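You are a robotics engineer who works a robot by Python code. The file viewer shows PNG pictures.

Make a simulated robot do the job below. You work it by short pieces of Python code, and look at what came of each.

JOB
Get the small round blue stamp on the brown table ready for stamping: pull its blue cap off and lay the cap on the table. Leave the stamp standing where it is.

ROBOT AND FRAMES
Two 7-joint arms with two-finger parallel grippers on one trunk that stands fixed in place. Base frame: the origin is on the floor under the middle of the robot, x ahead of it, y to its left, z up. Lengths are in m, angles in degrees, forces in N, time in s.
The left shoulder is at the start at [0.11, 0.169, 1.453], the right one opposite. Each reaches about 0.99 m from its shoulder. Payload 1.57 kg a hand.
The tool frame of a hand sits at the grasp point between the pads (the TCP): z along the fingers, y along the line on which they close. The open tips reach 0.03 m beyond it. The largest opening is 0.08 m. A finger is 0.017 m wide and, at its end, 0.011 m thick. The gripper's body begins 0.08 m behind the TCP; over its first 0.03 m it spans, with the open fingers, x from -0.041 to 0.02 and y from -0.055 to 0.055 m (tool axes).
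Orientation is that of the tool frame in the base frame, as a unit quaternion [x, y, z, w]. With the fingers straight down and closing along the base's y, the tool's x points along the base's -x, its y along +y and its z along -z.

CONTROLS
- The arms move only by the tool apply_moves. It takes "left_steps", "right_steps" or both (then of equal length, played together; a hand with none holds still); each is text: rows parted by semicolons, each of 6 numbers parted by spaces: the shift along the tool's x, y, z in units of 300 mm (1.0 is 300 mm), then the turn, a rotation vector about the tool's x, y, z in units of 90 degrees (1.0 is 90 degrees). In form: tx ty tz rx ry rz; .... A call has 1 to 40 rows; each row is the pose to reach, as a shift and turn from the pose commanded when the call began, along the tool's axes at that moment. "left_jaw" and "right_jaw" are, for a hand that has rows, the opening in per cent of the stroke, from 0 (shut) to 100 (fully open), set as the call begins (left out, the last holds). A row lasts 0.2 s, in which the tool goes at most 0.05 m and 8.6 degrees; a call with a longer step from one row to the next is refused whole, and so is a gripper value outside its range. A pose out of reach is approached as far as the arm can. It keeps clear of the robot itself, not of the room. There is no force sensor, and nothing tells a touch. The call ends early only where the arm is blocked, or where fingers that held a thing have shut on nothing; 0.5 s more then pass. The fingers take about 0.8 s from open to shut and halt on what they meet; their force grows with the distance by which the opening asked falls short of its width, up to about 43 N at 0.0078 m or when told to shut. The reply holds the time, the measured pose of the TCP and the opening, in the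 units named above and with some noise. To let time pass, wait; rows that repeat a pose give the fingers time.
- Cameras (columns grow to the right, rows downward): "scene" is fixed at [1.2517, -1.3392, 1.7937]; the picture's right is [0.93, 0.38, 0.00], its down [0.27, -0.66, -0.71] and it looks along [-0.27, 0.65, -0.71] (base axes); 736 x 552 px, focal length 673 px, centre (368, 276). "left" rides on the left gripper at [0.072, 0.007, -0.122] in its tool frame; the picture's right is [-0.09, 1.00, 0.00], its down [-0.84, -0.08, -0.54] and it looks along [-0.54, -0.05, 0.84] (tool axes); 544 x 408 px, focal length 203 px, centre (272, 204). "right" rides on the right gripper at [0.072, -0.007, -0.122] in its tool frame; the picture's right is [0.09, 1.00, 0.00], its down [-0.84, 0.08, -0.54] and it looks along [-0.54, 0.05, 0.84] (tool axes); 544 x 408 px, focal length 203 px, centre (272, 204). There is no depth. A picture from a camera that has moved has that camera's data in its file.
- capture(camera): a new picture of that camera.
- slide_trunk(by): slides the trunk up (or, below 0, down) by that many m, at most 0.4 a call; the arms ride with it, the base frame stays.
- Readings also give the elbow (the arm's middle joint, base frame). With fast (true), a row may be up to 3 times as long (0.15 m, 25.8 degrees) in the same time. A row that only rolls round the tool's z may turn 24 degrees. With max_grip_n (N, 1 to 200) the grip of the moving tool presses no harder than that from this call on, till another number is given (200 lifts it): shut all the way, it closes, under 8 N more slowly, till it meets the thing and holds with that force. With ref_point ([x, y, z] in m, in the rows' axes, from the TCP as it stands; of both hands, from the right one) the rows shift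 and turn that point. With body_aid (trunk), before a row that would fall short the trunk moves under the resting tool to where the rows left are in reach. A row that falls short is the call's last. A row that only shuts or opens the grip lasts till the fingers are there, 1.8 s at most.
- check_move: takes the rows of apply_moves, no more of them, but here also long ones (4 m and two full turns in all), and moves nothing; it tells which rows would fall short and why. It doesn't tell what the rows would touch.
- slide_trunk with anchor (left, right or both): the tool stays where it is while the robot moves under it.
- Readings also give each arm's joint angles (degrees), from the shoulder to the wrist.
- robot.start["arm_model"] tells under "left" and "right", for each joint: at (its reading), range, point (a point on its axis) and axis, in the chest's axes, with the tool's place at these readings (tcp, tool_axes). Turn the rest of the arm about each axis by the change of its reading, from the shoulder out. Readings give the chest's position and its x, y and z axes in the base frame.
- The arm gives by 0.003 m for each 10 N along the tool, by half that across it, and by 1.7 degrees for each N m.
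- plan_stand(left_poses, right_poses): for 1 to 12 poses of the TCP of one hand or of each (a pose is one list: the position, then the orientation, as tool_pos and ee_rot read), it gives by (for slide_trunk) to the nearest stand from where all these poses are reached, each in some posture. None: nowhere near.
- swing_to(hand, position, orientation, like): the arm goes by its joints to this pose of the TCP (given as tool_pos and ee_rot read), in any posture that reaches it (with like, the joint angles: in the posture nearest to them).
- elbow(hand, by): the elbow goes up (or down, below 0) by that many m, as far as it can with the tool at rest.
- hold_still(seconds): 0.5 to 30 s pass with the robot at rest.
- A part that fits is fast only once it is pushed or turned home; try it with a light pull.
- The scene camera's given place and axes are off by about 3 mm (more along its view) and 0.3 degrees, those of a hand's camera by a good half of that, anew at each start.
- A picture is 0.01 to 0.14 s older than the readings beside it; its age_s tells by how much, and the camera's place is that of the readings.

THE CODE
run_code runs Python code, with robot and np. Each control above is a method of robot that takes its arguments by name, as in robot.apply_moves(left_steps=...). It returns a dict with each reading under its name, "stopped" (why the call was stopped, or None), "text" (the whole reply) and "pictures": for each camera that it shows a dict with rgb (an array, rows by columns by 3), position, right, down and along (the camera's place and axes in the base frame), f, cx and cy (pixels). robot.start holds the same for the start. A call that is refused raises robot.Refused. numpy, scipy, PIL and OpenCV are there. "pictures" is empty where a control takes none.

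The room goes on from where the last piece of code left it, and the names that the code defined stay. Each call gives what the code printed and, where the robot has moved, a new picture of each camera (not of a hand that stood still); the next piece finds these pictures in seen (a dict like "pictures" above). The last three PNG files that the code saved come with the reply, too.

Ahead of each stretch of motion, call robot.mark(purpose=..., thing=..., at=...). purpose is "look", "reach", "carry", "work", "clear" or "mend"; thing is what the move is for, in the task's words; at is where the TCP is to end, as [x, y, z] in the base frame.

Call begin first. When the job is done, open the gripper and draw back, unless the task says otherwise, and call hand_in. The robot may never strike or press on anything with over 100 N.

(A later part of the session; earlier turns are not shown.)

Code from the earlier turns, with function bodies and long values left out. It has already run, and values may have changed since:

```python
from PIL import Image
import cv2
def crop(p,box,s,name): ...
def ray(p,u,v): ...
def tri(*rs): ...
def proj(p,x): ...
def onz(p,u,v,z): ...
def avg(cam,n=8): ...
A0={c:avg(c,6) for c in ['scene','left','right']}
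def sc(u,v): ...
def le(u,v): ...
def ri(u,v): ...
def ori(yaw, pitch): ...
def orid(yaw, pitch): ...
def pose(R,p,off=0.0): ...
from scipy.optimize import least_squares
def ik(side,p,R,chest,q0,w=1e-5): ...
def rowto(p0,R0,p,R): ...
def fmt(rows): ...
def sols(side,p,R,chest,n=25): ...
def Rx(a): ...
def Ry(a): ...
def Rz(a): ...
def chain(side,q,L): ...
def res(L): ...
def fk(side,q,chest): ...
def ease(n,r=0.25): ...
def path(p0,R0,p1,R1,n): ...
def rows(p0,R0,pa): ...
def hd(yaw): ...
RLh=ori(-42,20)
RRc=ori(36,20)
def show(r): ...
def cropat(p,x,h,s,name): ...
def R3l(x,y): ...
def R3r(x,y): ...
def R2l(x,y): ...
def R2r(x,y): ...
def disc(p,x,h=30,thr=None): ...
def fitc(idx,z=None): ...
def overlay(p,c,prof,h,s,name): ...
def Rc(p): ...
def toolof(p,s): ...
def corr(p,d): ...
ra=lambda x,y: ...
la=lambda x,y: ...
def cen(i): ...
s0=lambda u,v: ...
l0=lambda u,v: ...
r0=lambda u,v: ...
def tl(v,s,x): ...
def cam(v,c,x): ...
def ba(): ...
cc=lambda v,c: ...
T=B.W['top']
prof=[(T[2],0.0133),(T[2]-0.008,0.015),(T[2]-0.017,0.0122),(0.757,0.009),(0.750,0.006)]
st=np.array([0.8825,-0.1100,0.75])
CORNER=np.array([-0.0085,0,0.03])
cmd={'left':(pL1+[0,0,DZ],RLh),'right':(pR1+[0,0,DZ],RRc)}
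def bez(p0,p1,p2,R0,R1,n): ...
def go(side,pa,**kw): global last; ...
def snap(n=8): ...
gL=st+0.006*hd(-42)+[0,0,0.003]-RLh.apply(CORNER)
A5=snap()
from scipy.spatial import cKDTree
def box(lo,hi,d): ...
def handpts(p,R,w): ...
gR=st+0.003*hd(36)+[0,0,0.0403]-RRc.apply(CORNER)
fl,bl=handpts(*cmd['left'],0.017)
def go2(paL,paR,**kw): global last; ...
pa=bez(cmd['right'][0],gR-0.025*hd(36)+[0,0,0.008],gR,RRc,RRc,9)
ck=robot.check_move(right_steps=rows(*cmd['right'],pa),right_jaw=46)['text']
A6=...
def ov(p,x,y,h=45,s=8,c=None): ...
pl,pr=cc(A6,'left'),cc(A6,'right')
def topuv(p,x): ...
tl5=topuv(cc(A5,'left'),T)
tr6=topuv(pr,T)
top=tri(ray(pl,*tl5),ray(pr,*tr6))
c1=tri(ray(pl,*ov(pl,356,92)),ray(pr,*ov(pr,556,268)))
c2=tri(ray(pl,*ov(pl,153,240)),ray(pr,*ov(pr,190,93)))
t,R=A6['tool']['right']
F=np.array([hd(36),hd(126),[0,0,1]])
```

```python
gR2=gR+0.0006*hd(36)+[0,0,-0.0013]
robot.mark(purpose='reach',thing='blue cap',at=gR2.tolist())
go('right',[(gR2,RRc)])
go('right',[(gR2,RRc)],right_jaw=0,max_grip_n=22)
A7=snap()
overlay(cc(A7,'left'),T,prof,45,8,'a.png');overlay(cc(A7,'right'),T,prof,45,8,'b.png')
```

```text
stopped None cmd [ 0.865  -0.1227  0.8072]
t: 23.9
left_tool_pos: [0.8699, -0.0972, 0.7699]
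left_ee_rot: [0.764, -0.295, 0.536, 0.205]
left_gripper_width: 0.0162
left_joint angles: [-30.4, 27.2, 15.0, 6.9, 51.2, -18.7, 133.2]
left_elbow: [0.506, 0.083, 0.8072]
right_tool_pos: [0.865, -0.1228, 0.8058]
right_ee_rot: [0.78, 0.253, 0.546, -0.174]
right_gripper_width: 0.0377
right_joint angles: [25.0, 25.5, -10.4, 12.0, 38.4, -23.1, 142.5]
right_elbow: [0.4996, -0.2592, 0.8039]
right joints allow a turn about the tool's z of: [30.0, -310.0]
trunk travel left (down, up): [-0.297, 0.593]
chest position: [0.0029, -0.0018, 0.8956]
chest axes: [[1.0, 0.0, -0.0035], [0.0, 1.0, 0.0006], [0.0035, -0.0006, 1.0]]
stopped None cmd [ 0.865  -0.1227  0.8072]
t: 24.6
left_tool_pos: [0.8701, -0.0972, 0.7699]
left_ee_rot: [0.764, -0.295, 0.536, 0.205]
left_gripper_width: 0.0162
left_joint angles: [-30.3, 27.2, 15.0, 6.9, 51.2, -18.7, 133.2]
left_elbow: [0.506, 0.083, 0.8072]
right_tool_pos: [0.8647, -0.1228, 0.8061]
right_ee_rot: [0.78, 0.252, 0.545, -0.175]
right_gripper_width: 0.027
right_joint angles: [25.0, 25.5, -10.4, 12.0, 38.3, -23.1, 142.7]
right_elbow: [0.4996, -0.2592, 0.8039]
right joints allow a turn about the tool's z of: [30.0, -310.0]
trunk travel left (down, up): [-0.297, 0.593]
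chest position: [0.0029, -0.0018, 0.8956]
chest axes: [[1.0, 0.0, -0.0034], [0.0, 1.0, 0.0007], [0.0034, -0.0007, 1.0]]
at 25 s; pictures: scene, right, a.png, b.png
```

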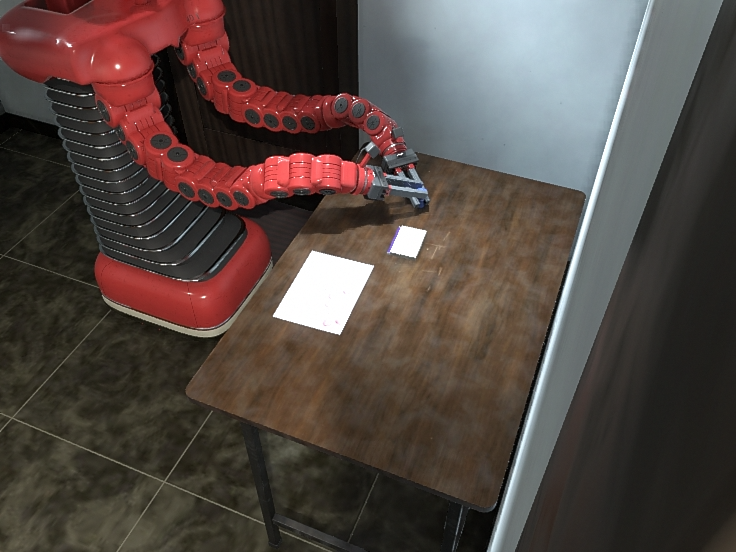

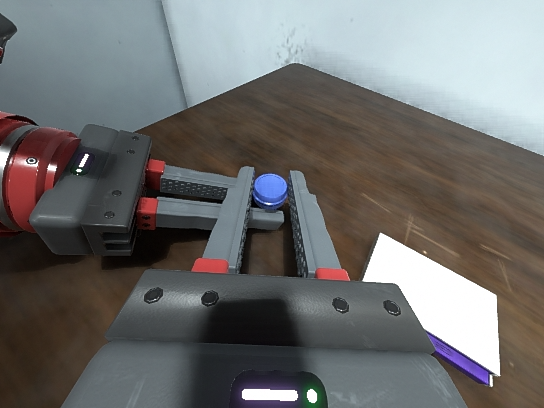

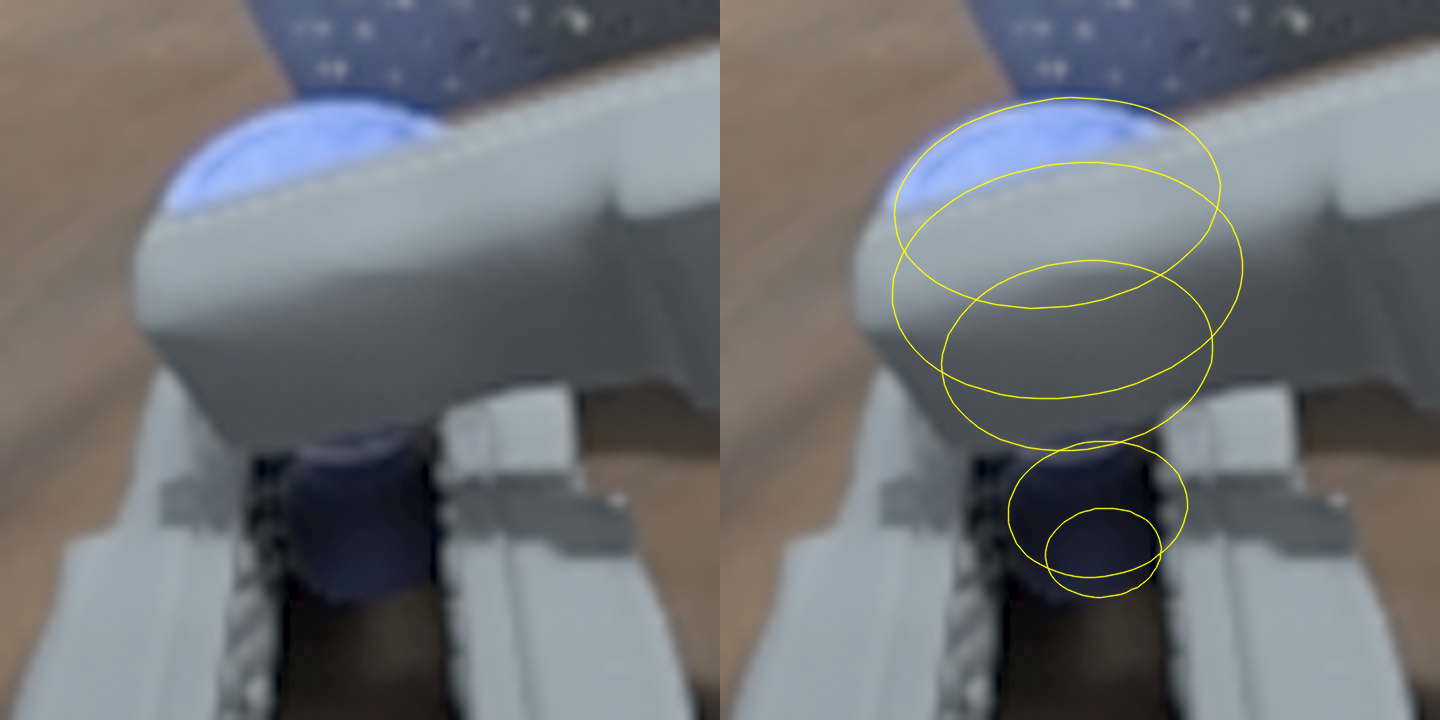

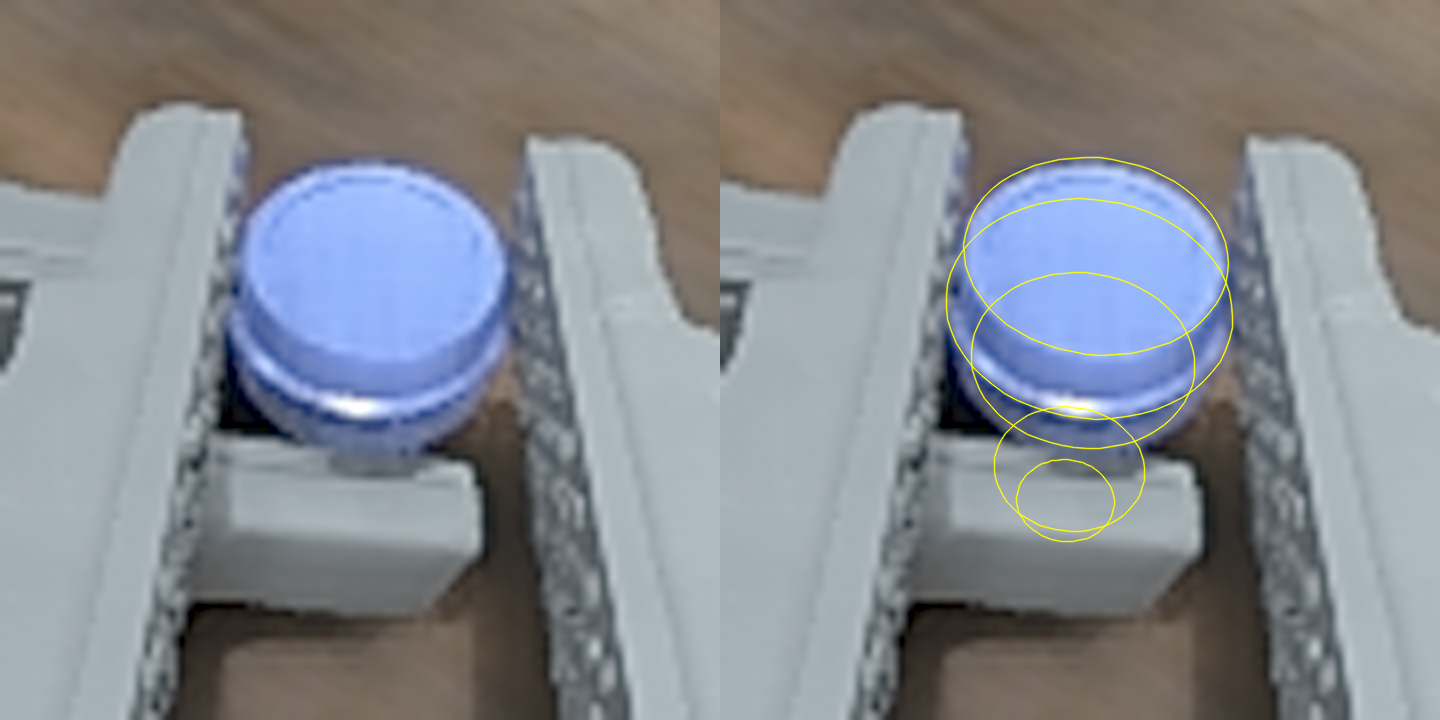

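```python
up=gR2+[0,0,0.012]
robot.mark(purpose='work',thing='blue cap',at=up.tolist())
go('right',path(gR2,RRc,up,RRc,7))
A8=snap()
overlay(cc(A8,'left'),T,prof,45,8,'a.png');overlay(cc(A8,'right'),T,prof,45,8,'b.png');crop(A8['scene'],(385,165,455,225),12,'c.png')
```

```text
stopped None cmd [ 0.865  -0.1227  0.8192]
t: 26.3
left_tool_pos: [0.8699, -0.0973, 0.7699]
left_ee_rot: [0.764, -0.295, 0.536, 0.206]
left_gripper_width: 0.0162
left_joint angles: [-30.4, 27.2, 15.0, 6.9, 51.2, -18.7, 133.2]
left_elbow: [0.506, 0.083, 0.8072]
right_tool_pos: [0.8645, -0.122, 0.8189]
right_ee_rot: [0.781, 0.252, 0.544, -0.175]
right_gripper_width: 0.0273
right_joint angles: [25.1, 26.1, -10.3, 11.8, 38.5, -23.3, 143.5]
right_elbow: [0.5012, -0.2595, 0.8111]
right joints allow a turn about the tool's z of: [30.0, -310.0]
trunk travel left (down, up): [-0.297, 0.593]
chest position: [0.0029, -0.0018, 0.8956]
chest axes: [[1.0, 0.0, -0.0035], [0.0, 1.0, 0.0006], [0.0035, -0.0006, 1.0]]
at 26 s; pictures: scene, right, a.png, b.png, c.png
```

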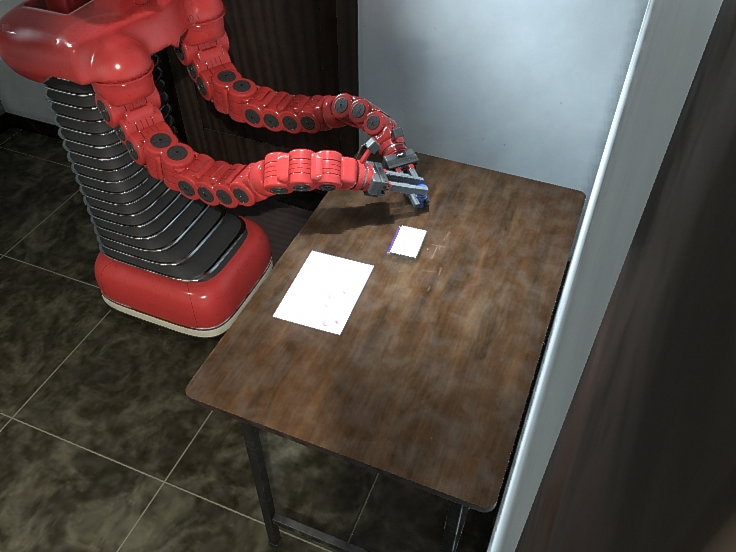

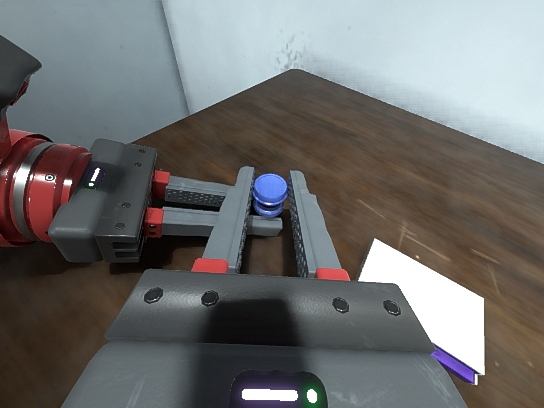

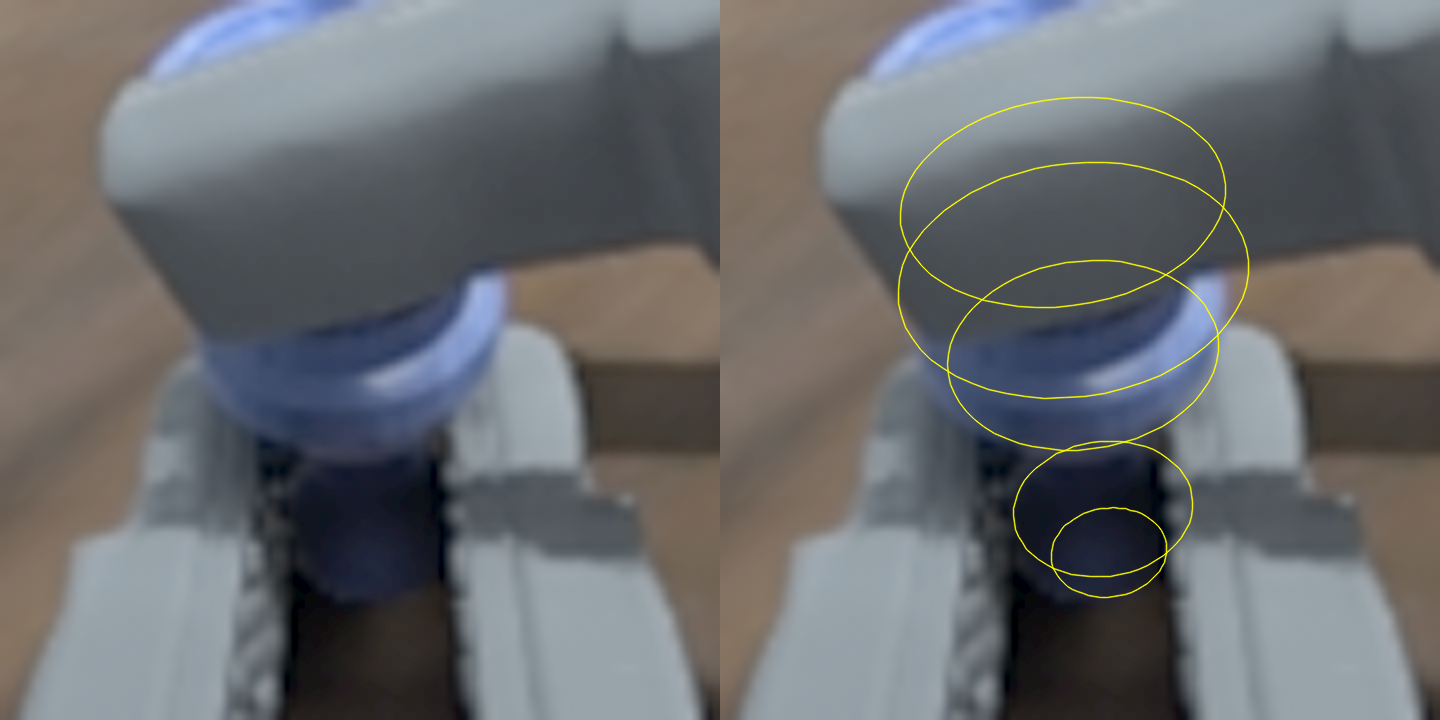

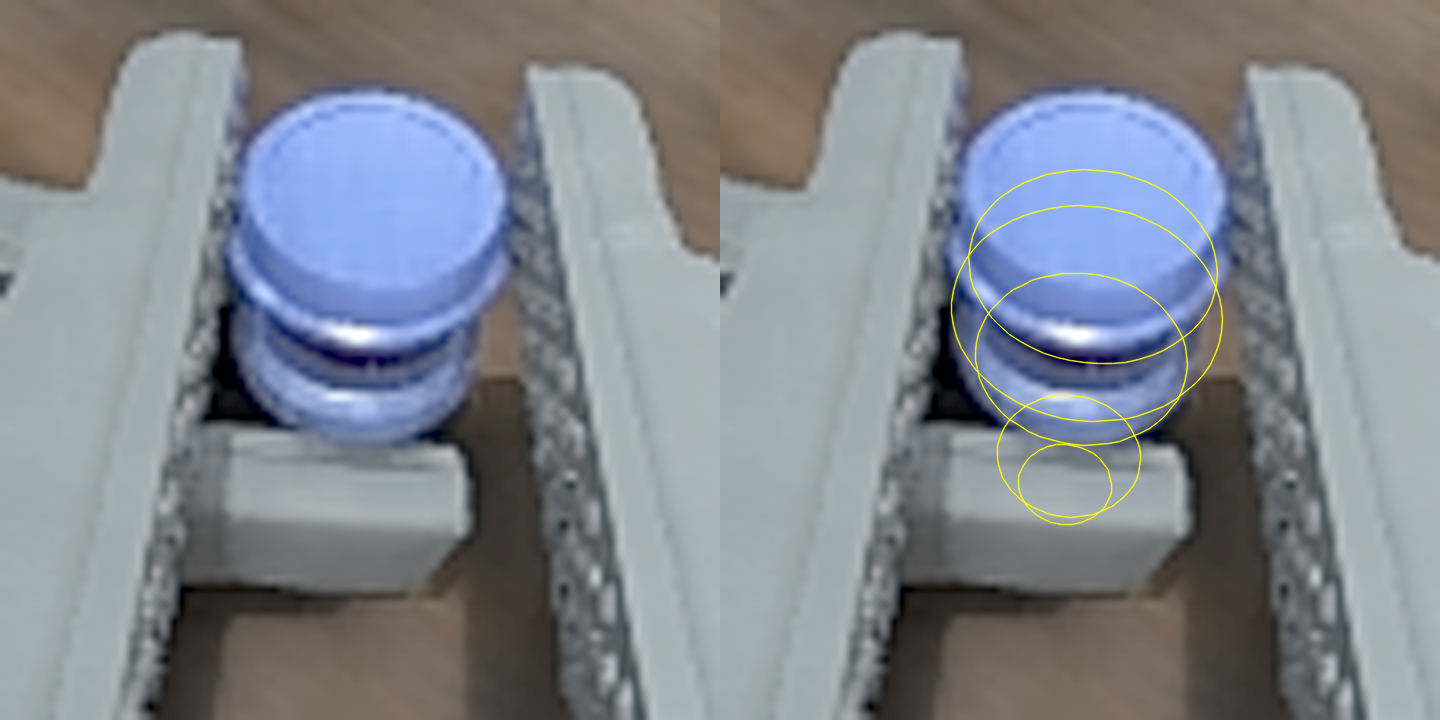

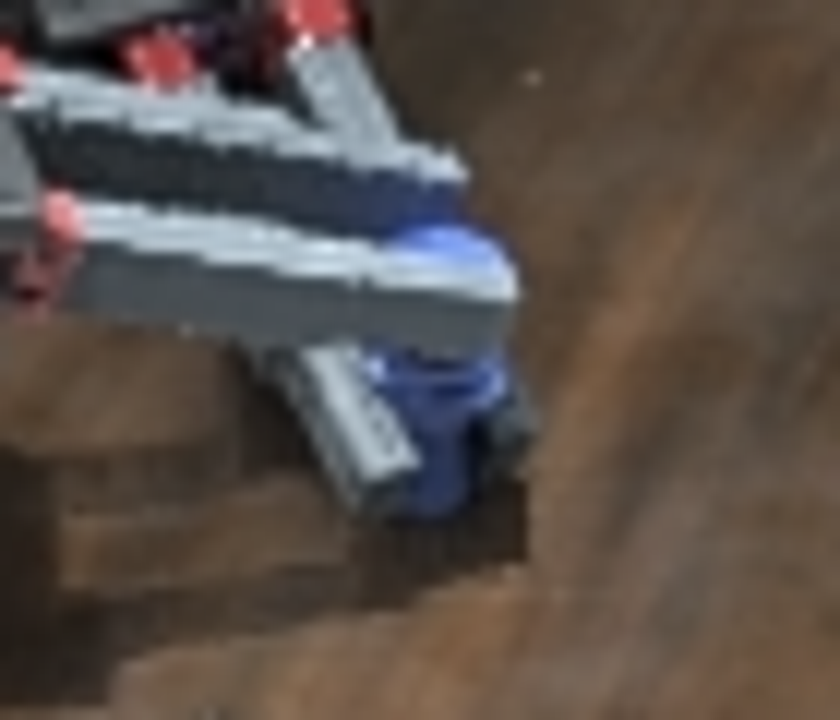

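```python
capat=np.array([0.812,-0.166,0.75])
pl_=gR2+(capat-st)+[0,0,-0.0352]
def bez3(p0,p1,p2,p3,R,n): return [((1-u)**3*p0+3*u*(1-u)**2*p1+3*u*u*(1-u)*p2+u**3*p3,R) for u in ease(n,0.4)]
pa=bez3(up,up+[0,0,0.035],pl_+[0,0,0.065],pl_,RRc,15)
ck=robot.check_move(right_steps=rows(*cmd['right'],pa))['text'];print(ck)
if 'every row' in ck:
    robot.mark(purpose='carry',thing='blue cap',at=pl_.tolist())
    go('right',pa)
    A9=snap()
    overlay(cc(A9,'left'),T,prof[2:],45,8,'a.png');overlay(cc(A9,'right'),T,prof[2:],36,10,'b.png')
    cropat(cc(A9,'left'),capat+[0,0,0.005],40,11,'c.png')
```

```text
every row is in reach
stopped None cmd [ 0.7945 -0.1787  0.772 ]
t: 29.9
left_tool_pos: [0.87, -0.0973, 0.7699]
left_ee_rot: [0.764, -0.295, 0.536, 0.205]
left_gripper_width: 0.0162
left_joint angles: [-30.3, 27.2, 15.0, 6.9, 51.2, -18.7, 133.1]
left_elbow: [0.506, 0.083, 0.8072]
right_tool_pos: [0.7957, -0.1793, 0.7706]
right_ee_rot: [0.781, 0.253, 0.544, -0.176]
right_gripper_width: 0.0268
right_joint angles: [29.4, 19.5, -9.1, 19.8, 40.8, -28.9, 144.1]
right_elbow: [0.4542, -0.2859, 0.7362]
right joints allow a turn about the tool's z of: [30.0, -310.0]
trunk travel left (down, up): [-0.297, 0.593]
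chest position: [0.0028, -0.0019, 0.8956]
chest axes: [[1.0, 0.0, -0.0033], [0.0, 1.0, 0.0008], [0.0033, -0.0008, 1.0]]
c.png (np.int64(353), np.int64(155), np.int64(433), np.int64(235)) 11
at 30 s; pictures: scene, right, a.png, b.png, c.png
```

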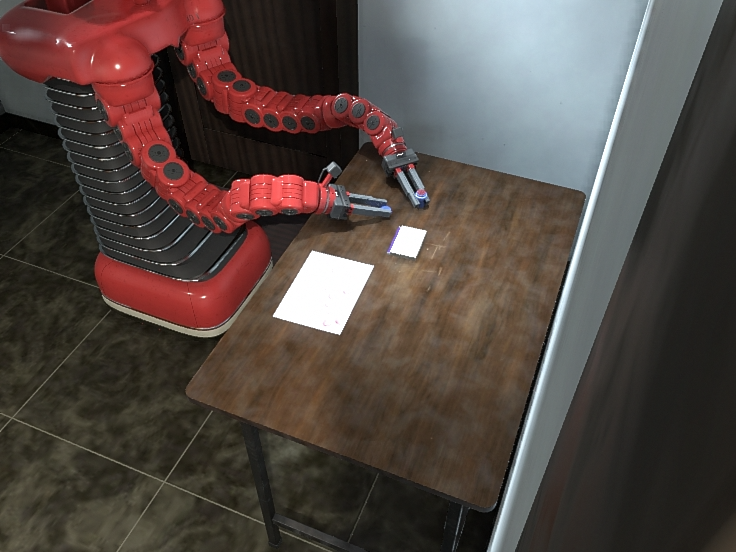

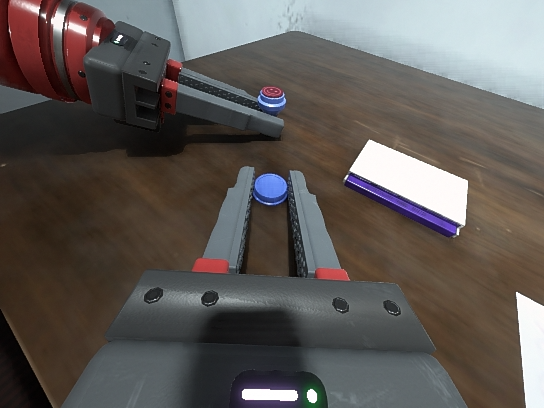

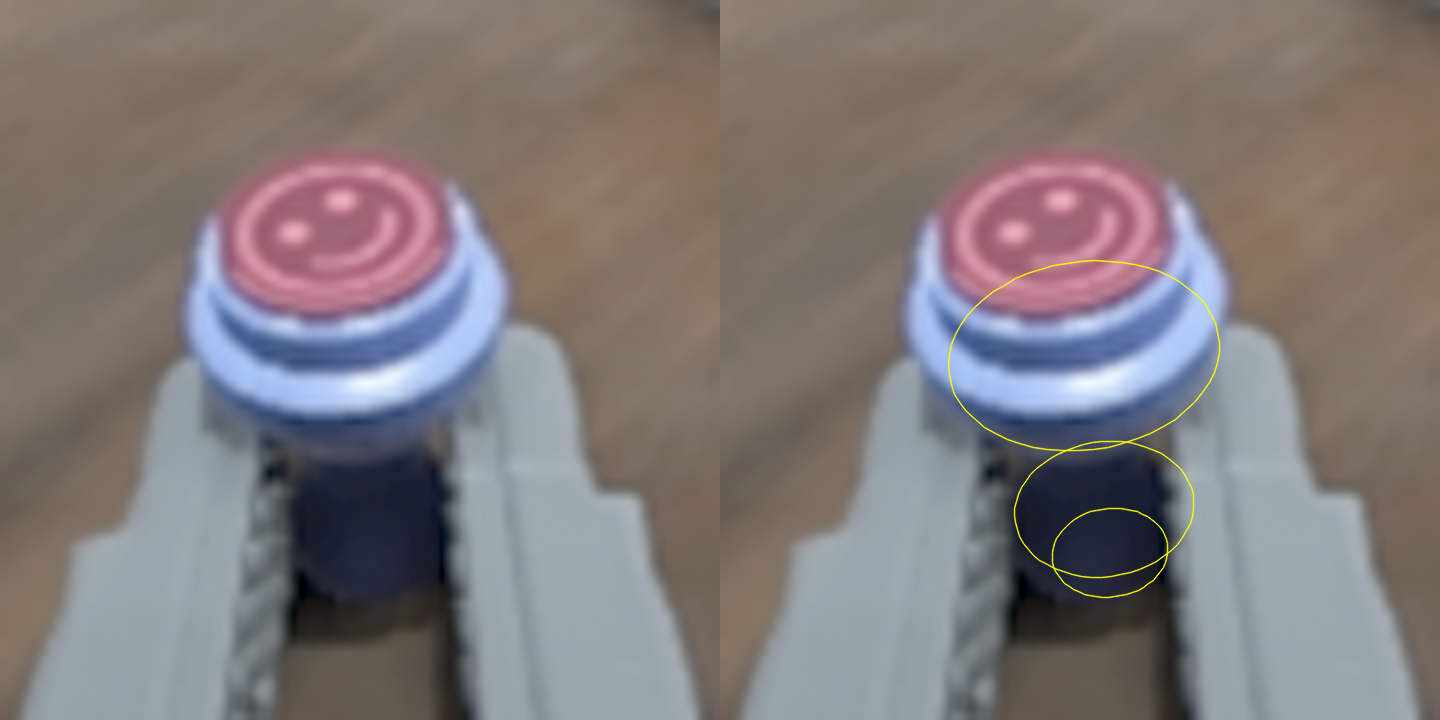

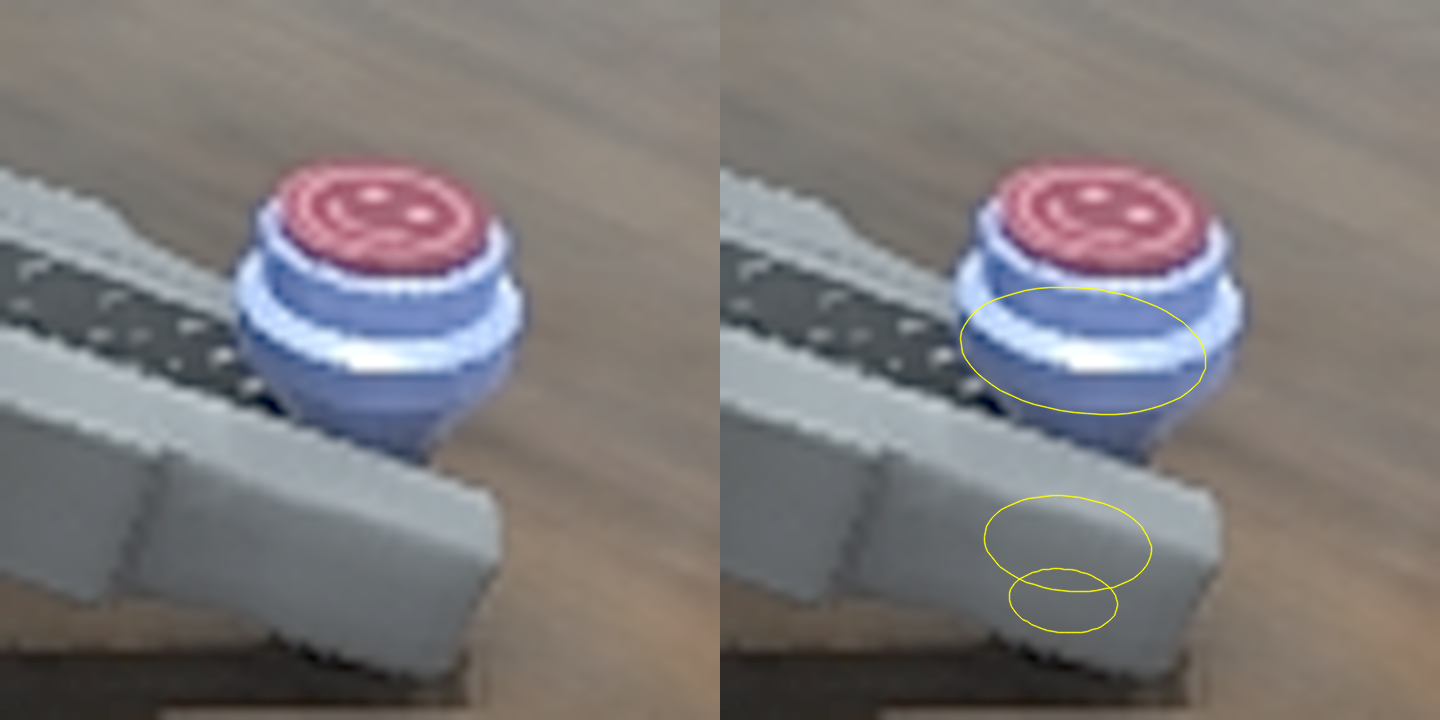

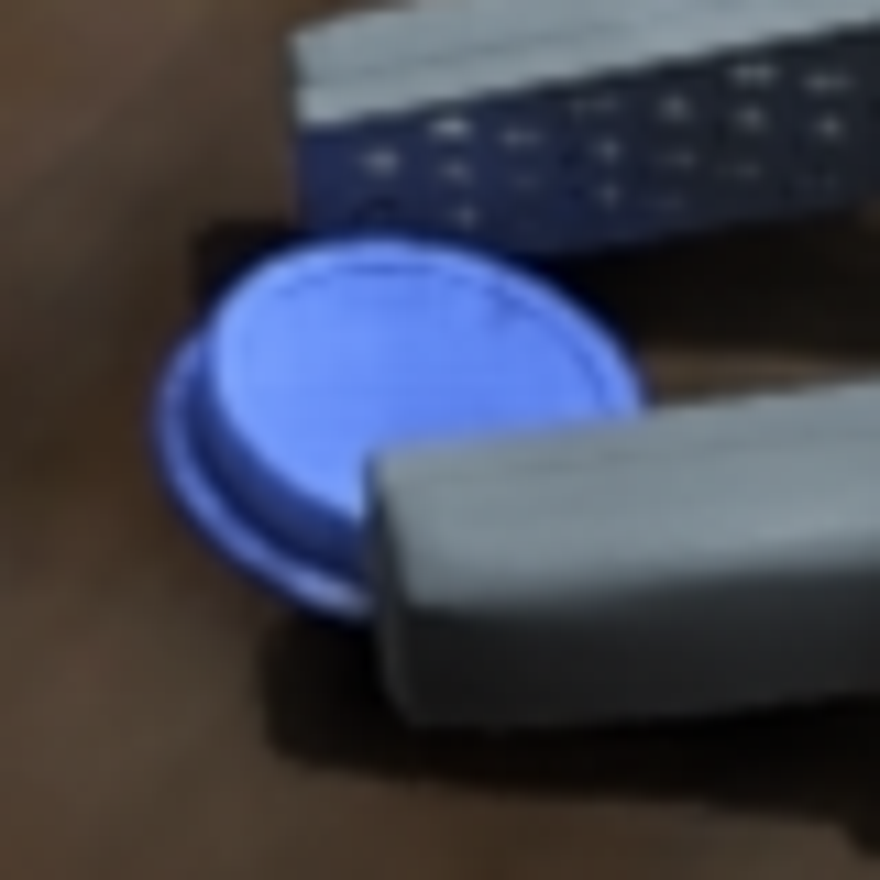

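```python
eL=gL-0.085*hd(-42)+[0,0,0.07];eR=pl_-0.05*hd(36)+[0,0,0.085]
robot.mark(purpose='clear',thing='blue stamp and its cap',at=eL.tolist())
go2([cmd['left']],[cmd['right']],left_jaw=58,right_jaw=58)
A10=snap(4)
overlay(cc(A10,'left'),T,prof[2:],45,8,'a.png');crop(A10['right'],(200,70,340,230),6,'b.png')
```

```text
stopped None cmd [ 0.8682 -0.0971  0.7712] [ 0.7945 -0.1787  0.772 ]
t: 31.0
left_tool_pos: [0.8703, -0.0973, 0.7697]
left_ee_rot: [0.764, -0.295, 0.536, 0.205]
left_gripper_width: 0.0461
left_joint angles: [-30.3, 27.3, 15.0, 6.9, 51.2, -18.7, 133.1]
left_elbow: [0.504, 0.0867, 0.8091]
right_tool_pos: [0.7961, -0.179, 0.7711]
right_ee_rot: [0.78, 0.253, 0.544, -0.177]
right_gripper_width: 0.0468
right_joint angles: [29.4, 19.5, -9.1, 19.7, 40.8, -28.9, 144.2]
right_elbow: [0.4542, -0.2859, 0.7362]
left joints allow a turn about the tool's z of: [310.0, -70.0]
right joints allow a turn about the tool's z of: [30.0, -310.0]
trunk travel left (down, up): [-0.297, 0.593]
chest position: [0.003, -0.0019, 0.8955]
chest axes: [[1.0, 0.0, -0.0035], [0.0, 1.0, 0.0008], [0.0035, -0.0008, 1.0]]
at 31 s; pictures: scene, right, left, a.png, b.png
```

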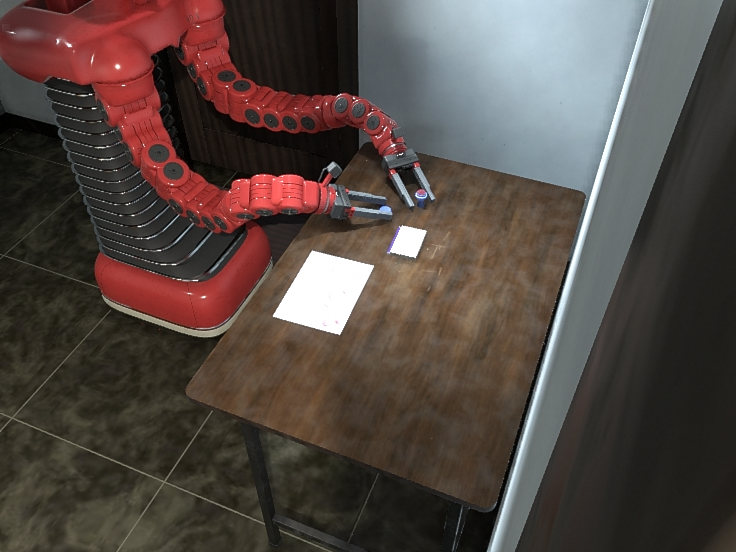

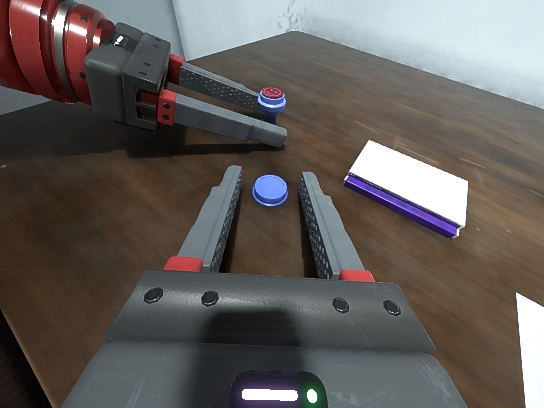

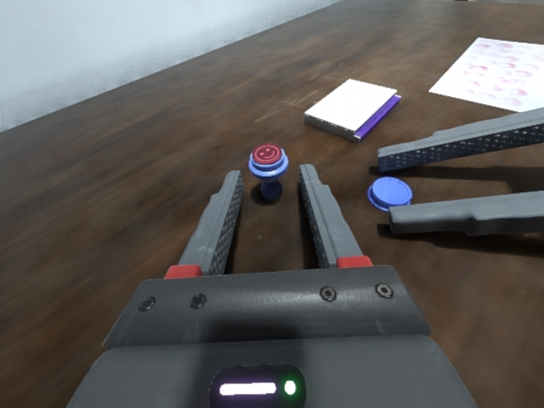

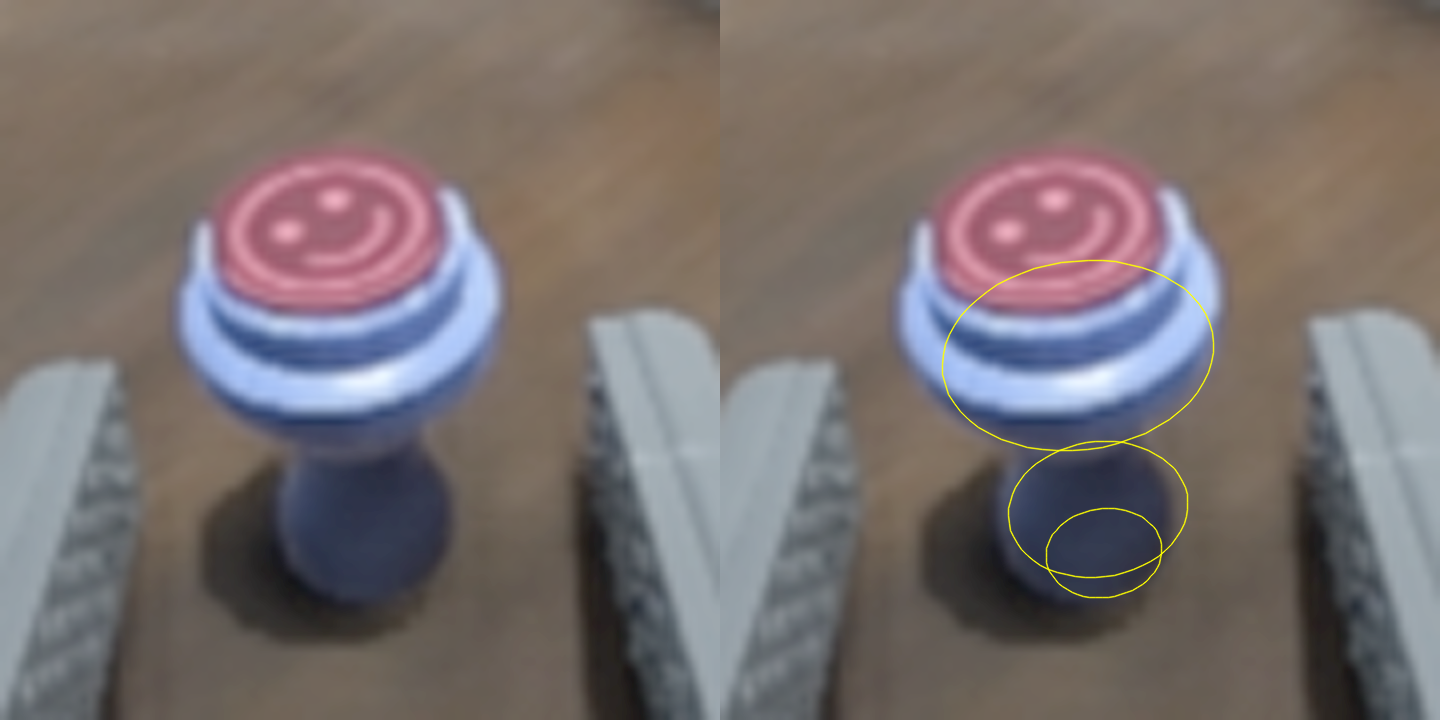

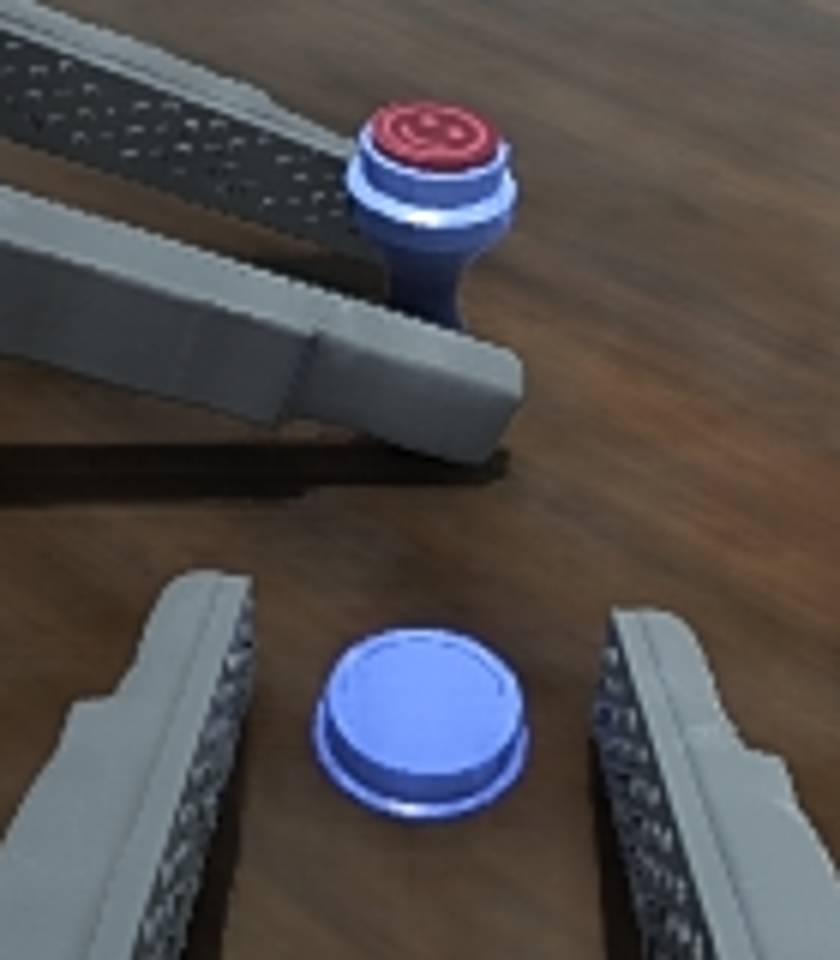

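```python
eL=gL-0.09*hd(-42)+[0,0,0.10];eR=pl_-0.05*hd(36)+[0,0,0.10]
paL=bez(gL,gL-0.06*hd(-42)+[0,0,0.025],eL,RLh,RLh,8);paR=bez(pl_,pl_-0.03*hd(36)+[0,0,0.04],eR,RRc,RRc,8)
ck=robot.check_move(left_steps=rows(*cmd['left'],paL),right_steps=rows(*cmd['right'],paR))['text'];print(ck)
if 'every row' in ck:
    robot.mark(purpose='clear',thing='blue stamp and its cap',at=eL.tolist())
    go2(paL,paR,left_jaw=100,right_jaw=100)
    A11=snap(4)
    Image.fromarray(np.hstack([cv2.resize(v['scene']['rgb'][170:280,350:450],None,fx=7,fy=7,interpolation=cv2.INTER_CUBIC) for v in (A0,A11)])).save('a.png')
```

```text
every row is in reach
stopped None cmd [ 0.8013 -0.0369  0.8712] [ 0.754  -0.2081  0.872 ]
t: 33.0
left_tool_pos: [0.801, -0.0372, 0.8717]
left_ee_rot: [0.765, -0.295, 0.535, 0.204]
left_gripper_width: 0.0801
left_joint angles: [-35.5, 25.3, 26.2, 14.8, 59.6, -26.6, 151.6]
left_elbow: [0.4754, 0.1399, 0.8319]
right_tool_pos: [0.7542, -0.2086, 0.871]
right_ee_rot: [0.78, 0.253, 0.544, -0.178]
right_gripper_width: 0.0799
right_joint angles: [36.8, 22.7, -11.0, 21.2, 44.2, -32.9, 155.0]
right_elbow: [0.4462, -0.3251, 0.7988]
left joints allow a turn about the tool's z of: [330.0, -40.0]
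right joints allow a turn about the tool's z of: [20.0, -330.0]
trunk travel left (down, up): [-0.297, 0.593]
chest position: [0.0027, -0.0019, 0.8956]
chest axes: [[1.0, 0.0, -0.0032], [0.0, 1.0, 0.0008], [0.0032, -0.0008, 1.0]]
at 33 s; pictures: scene, right, left, a.png
```

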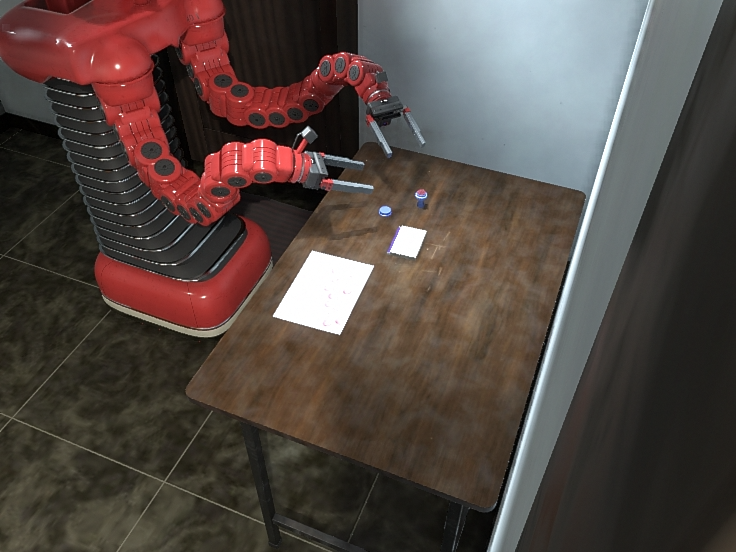

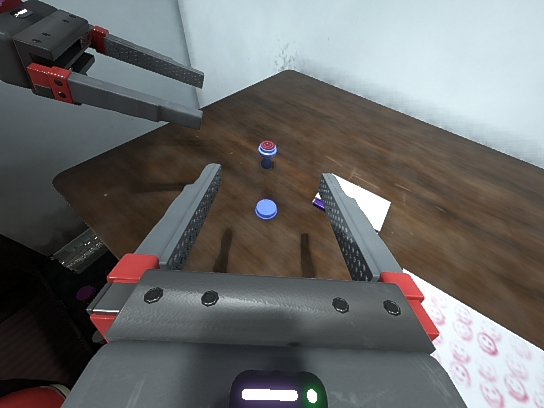

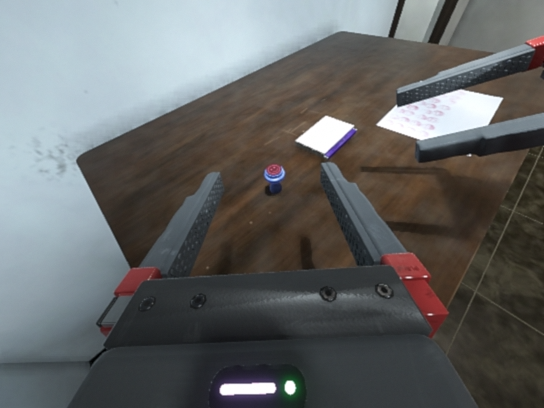

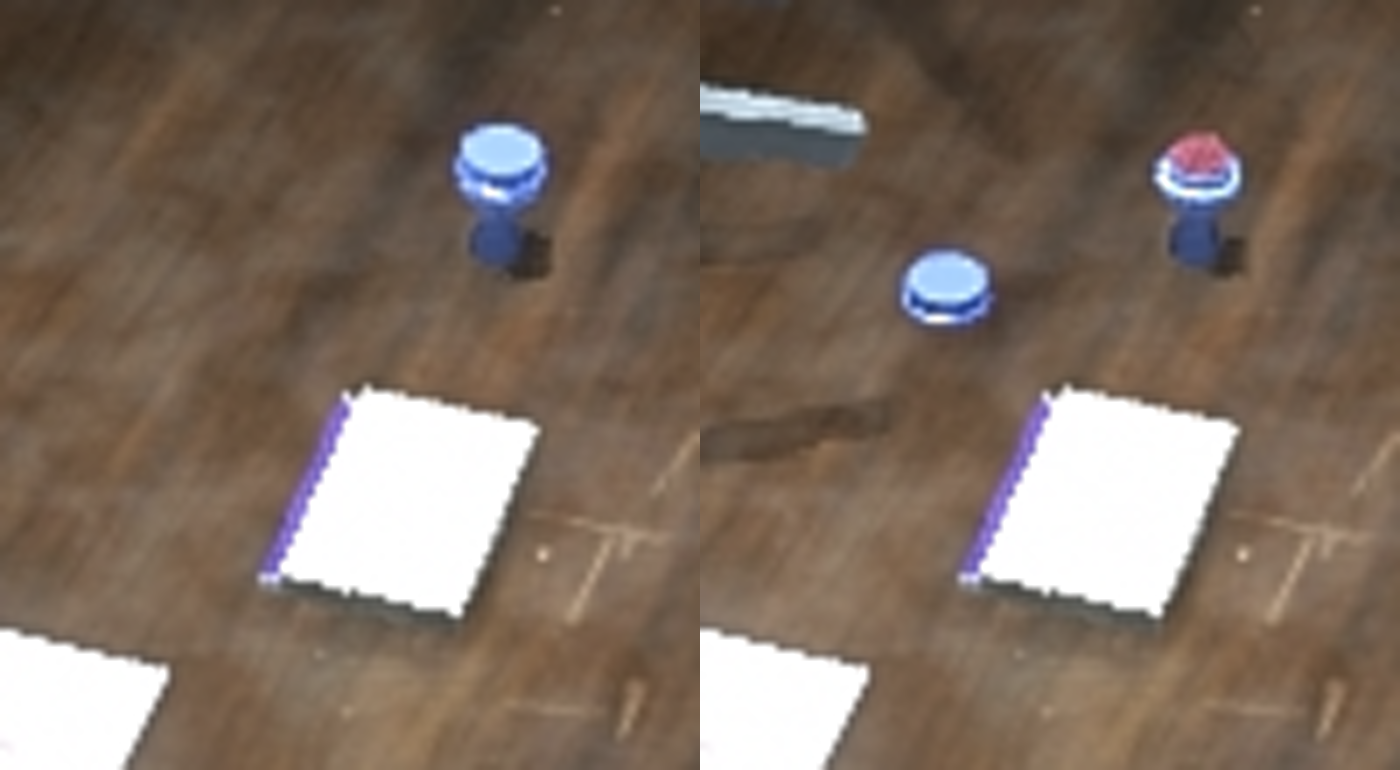

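Request:
hand_in()

```text
Handed in.
```

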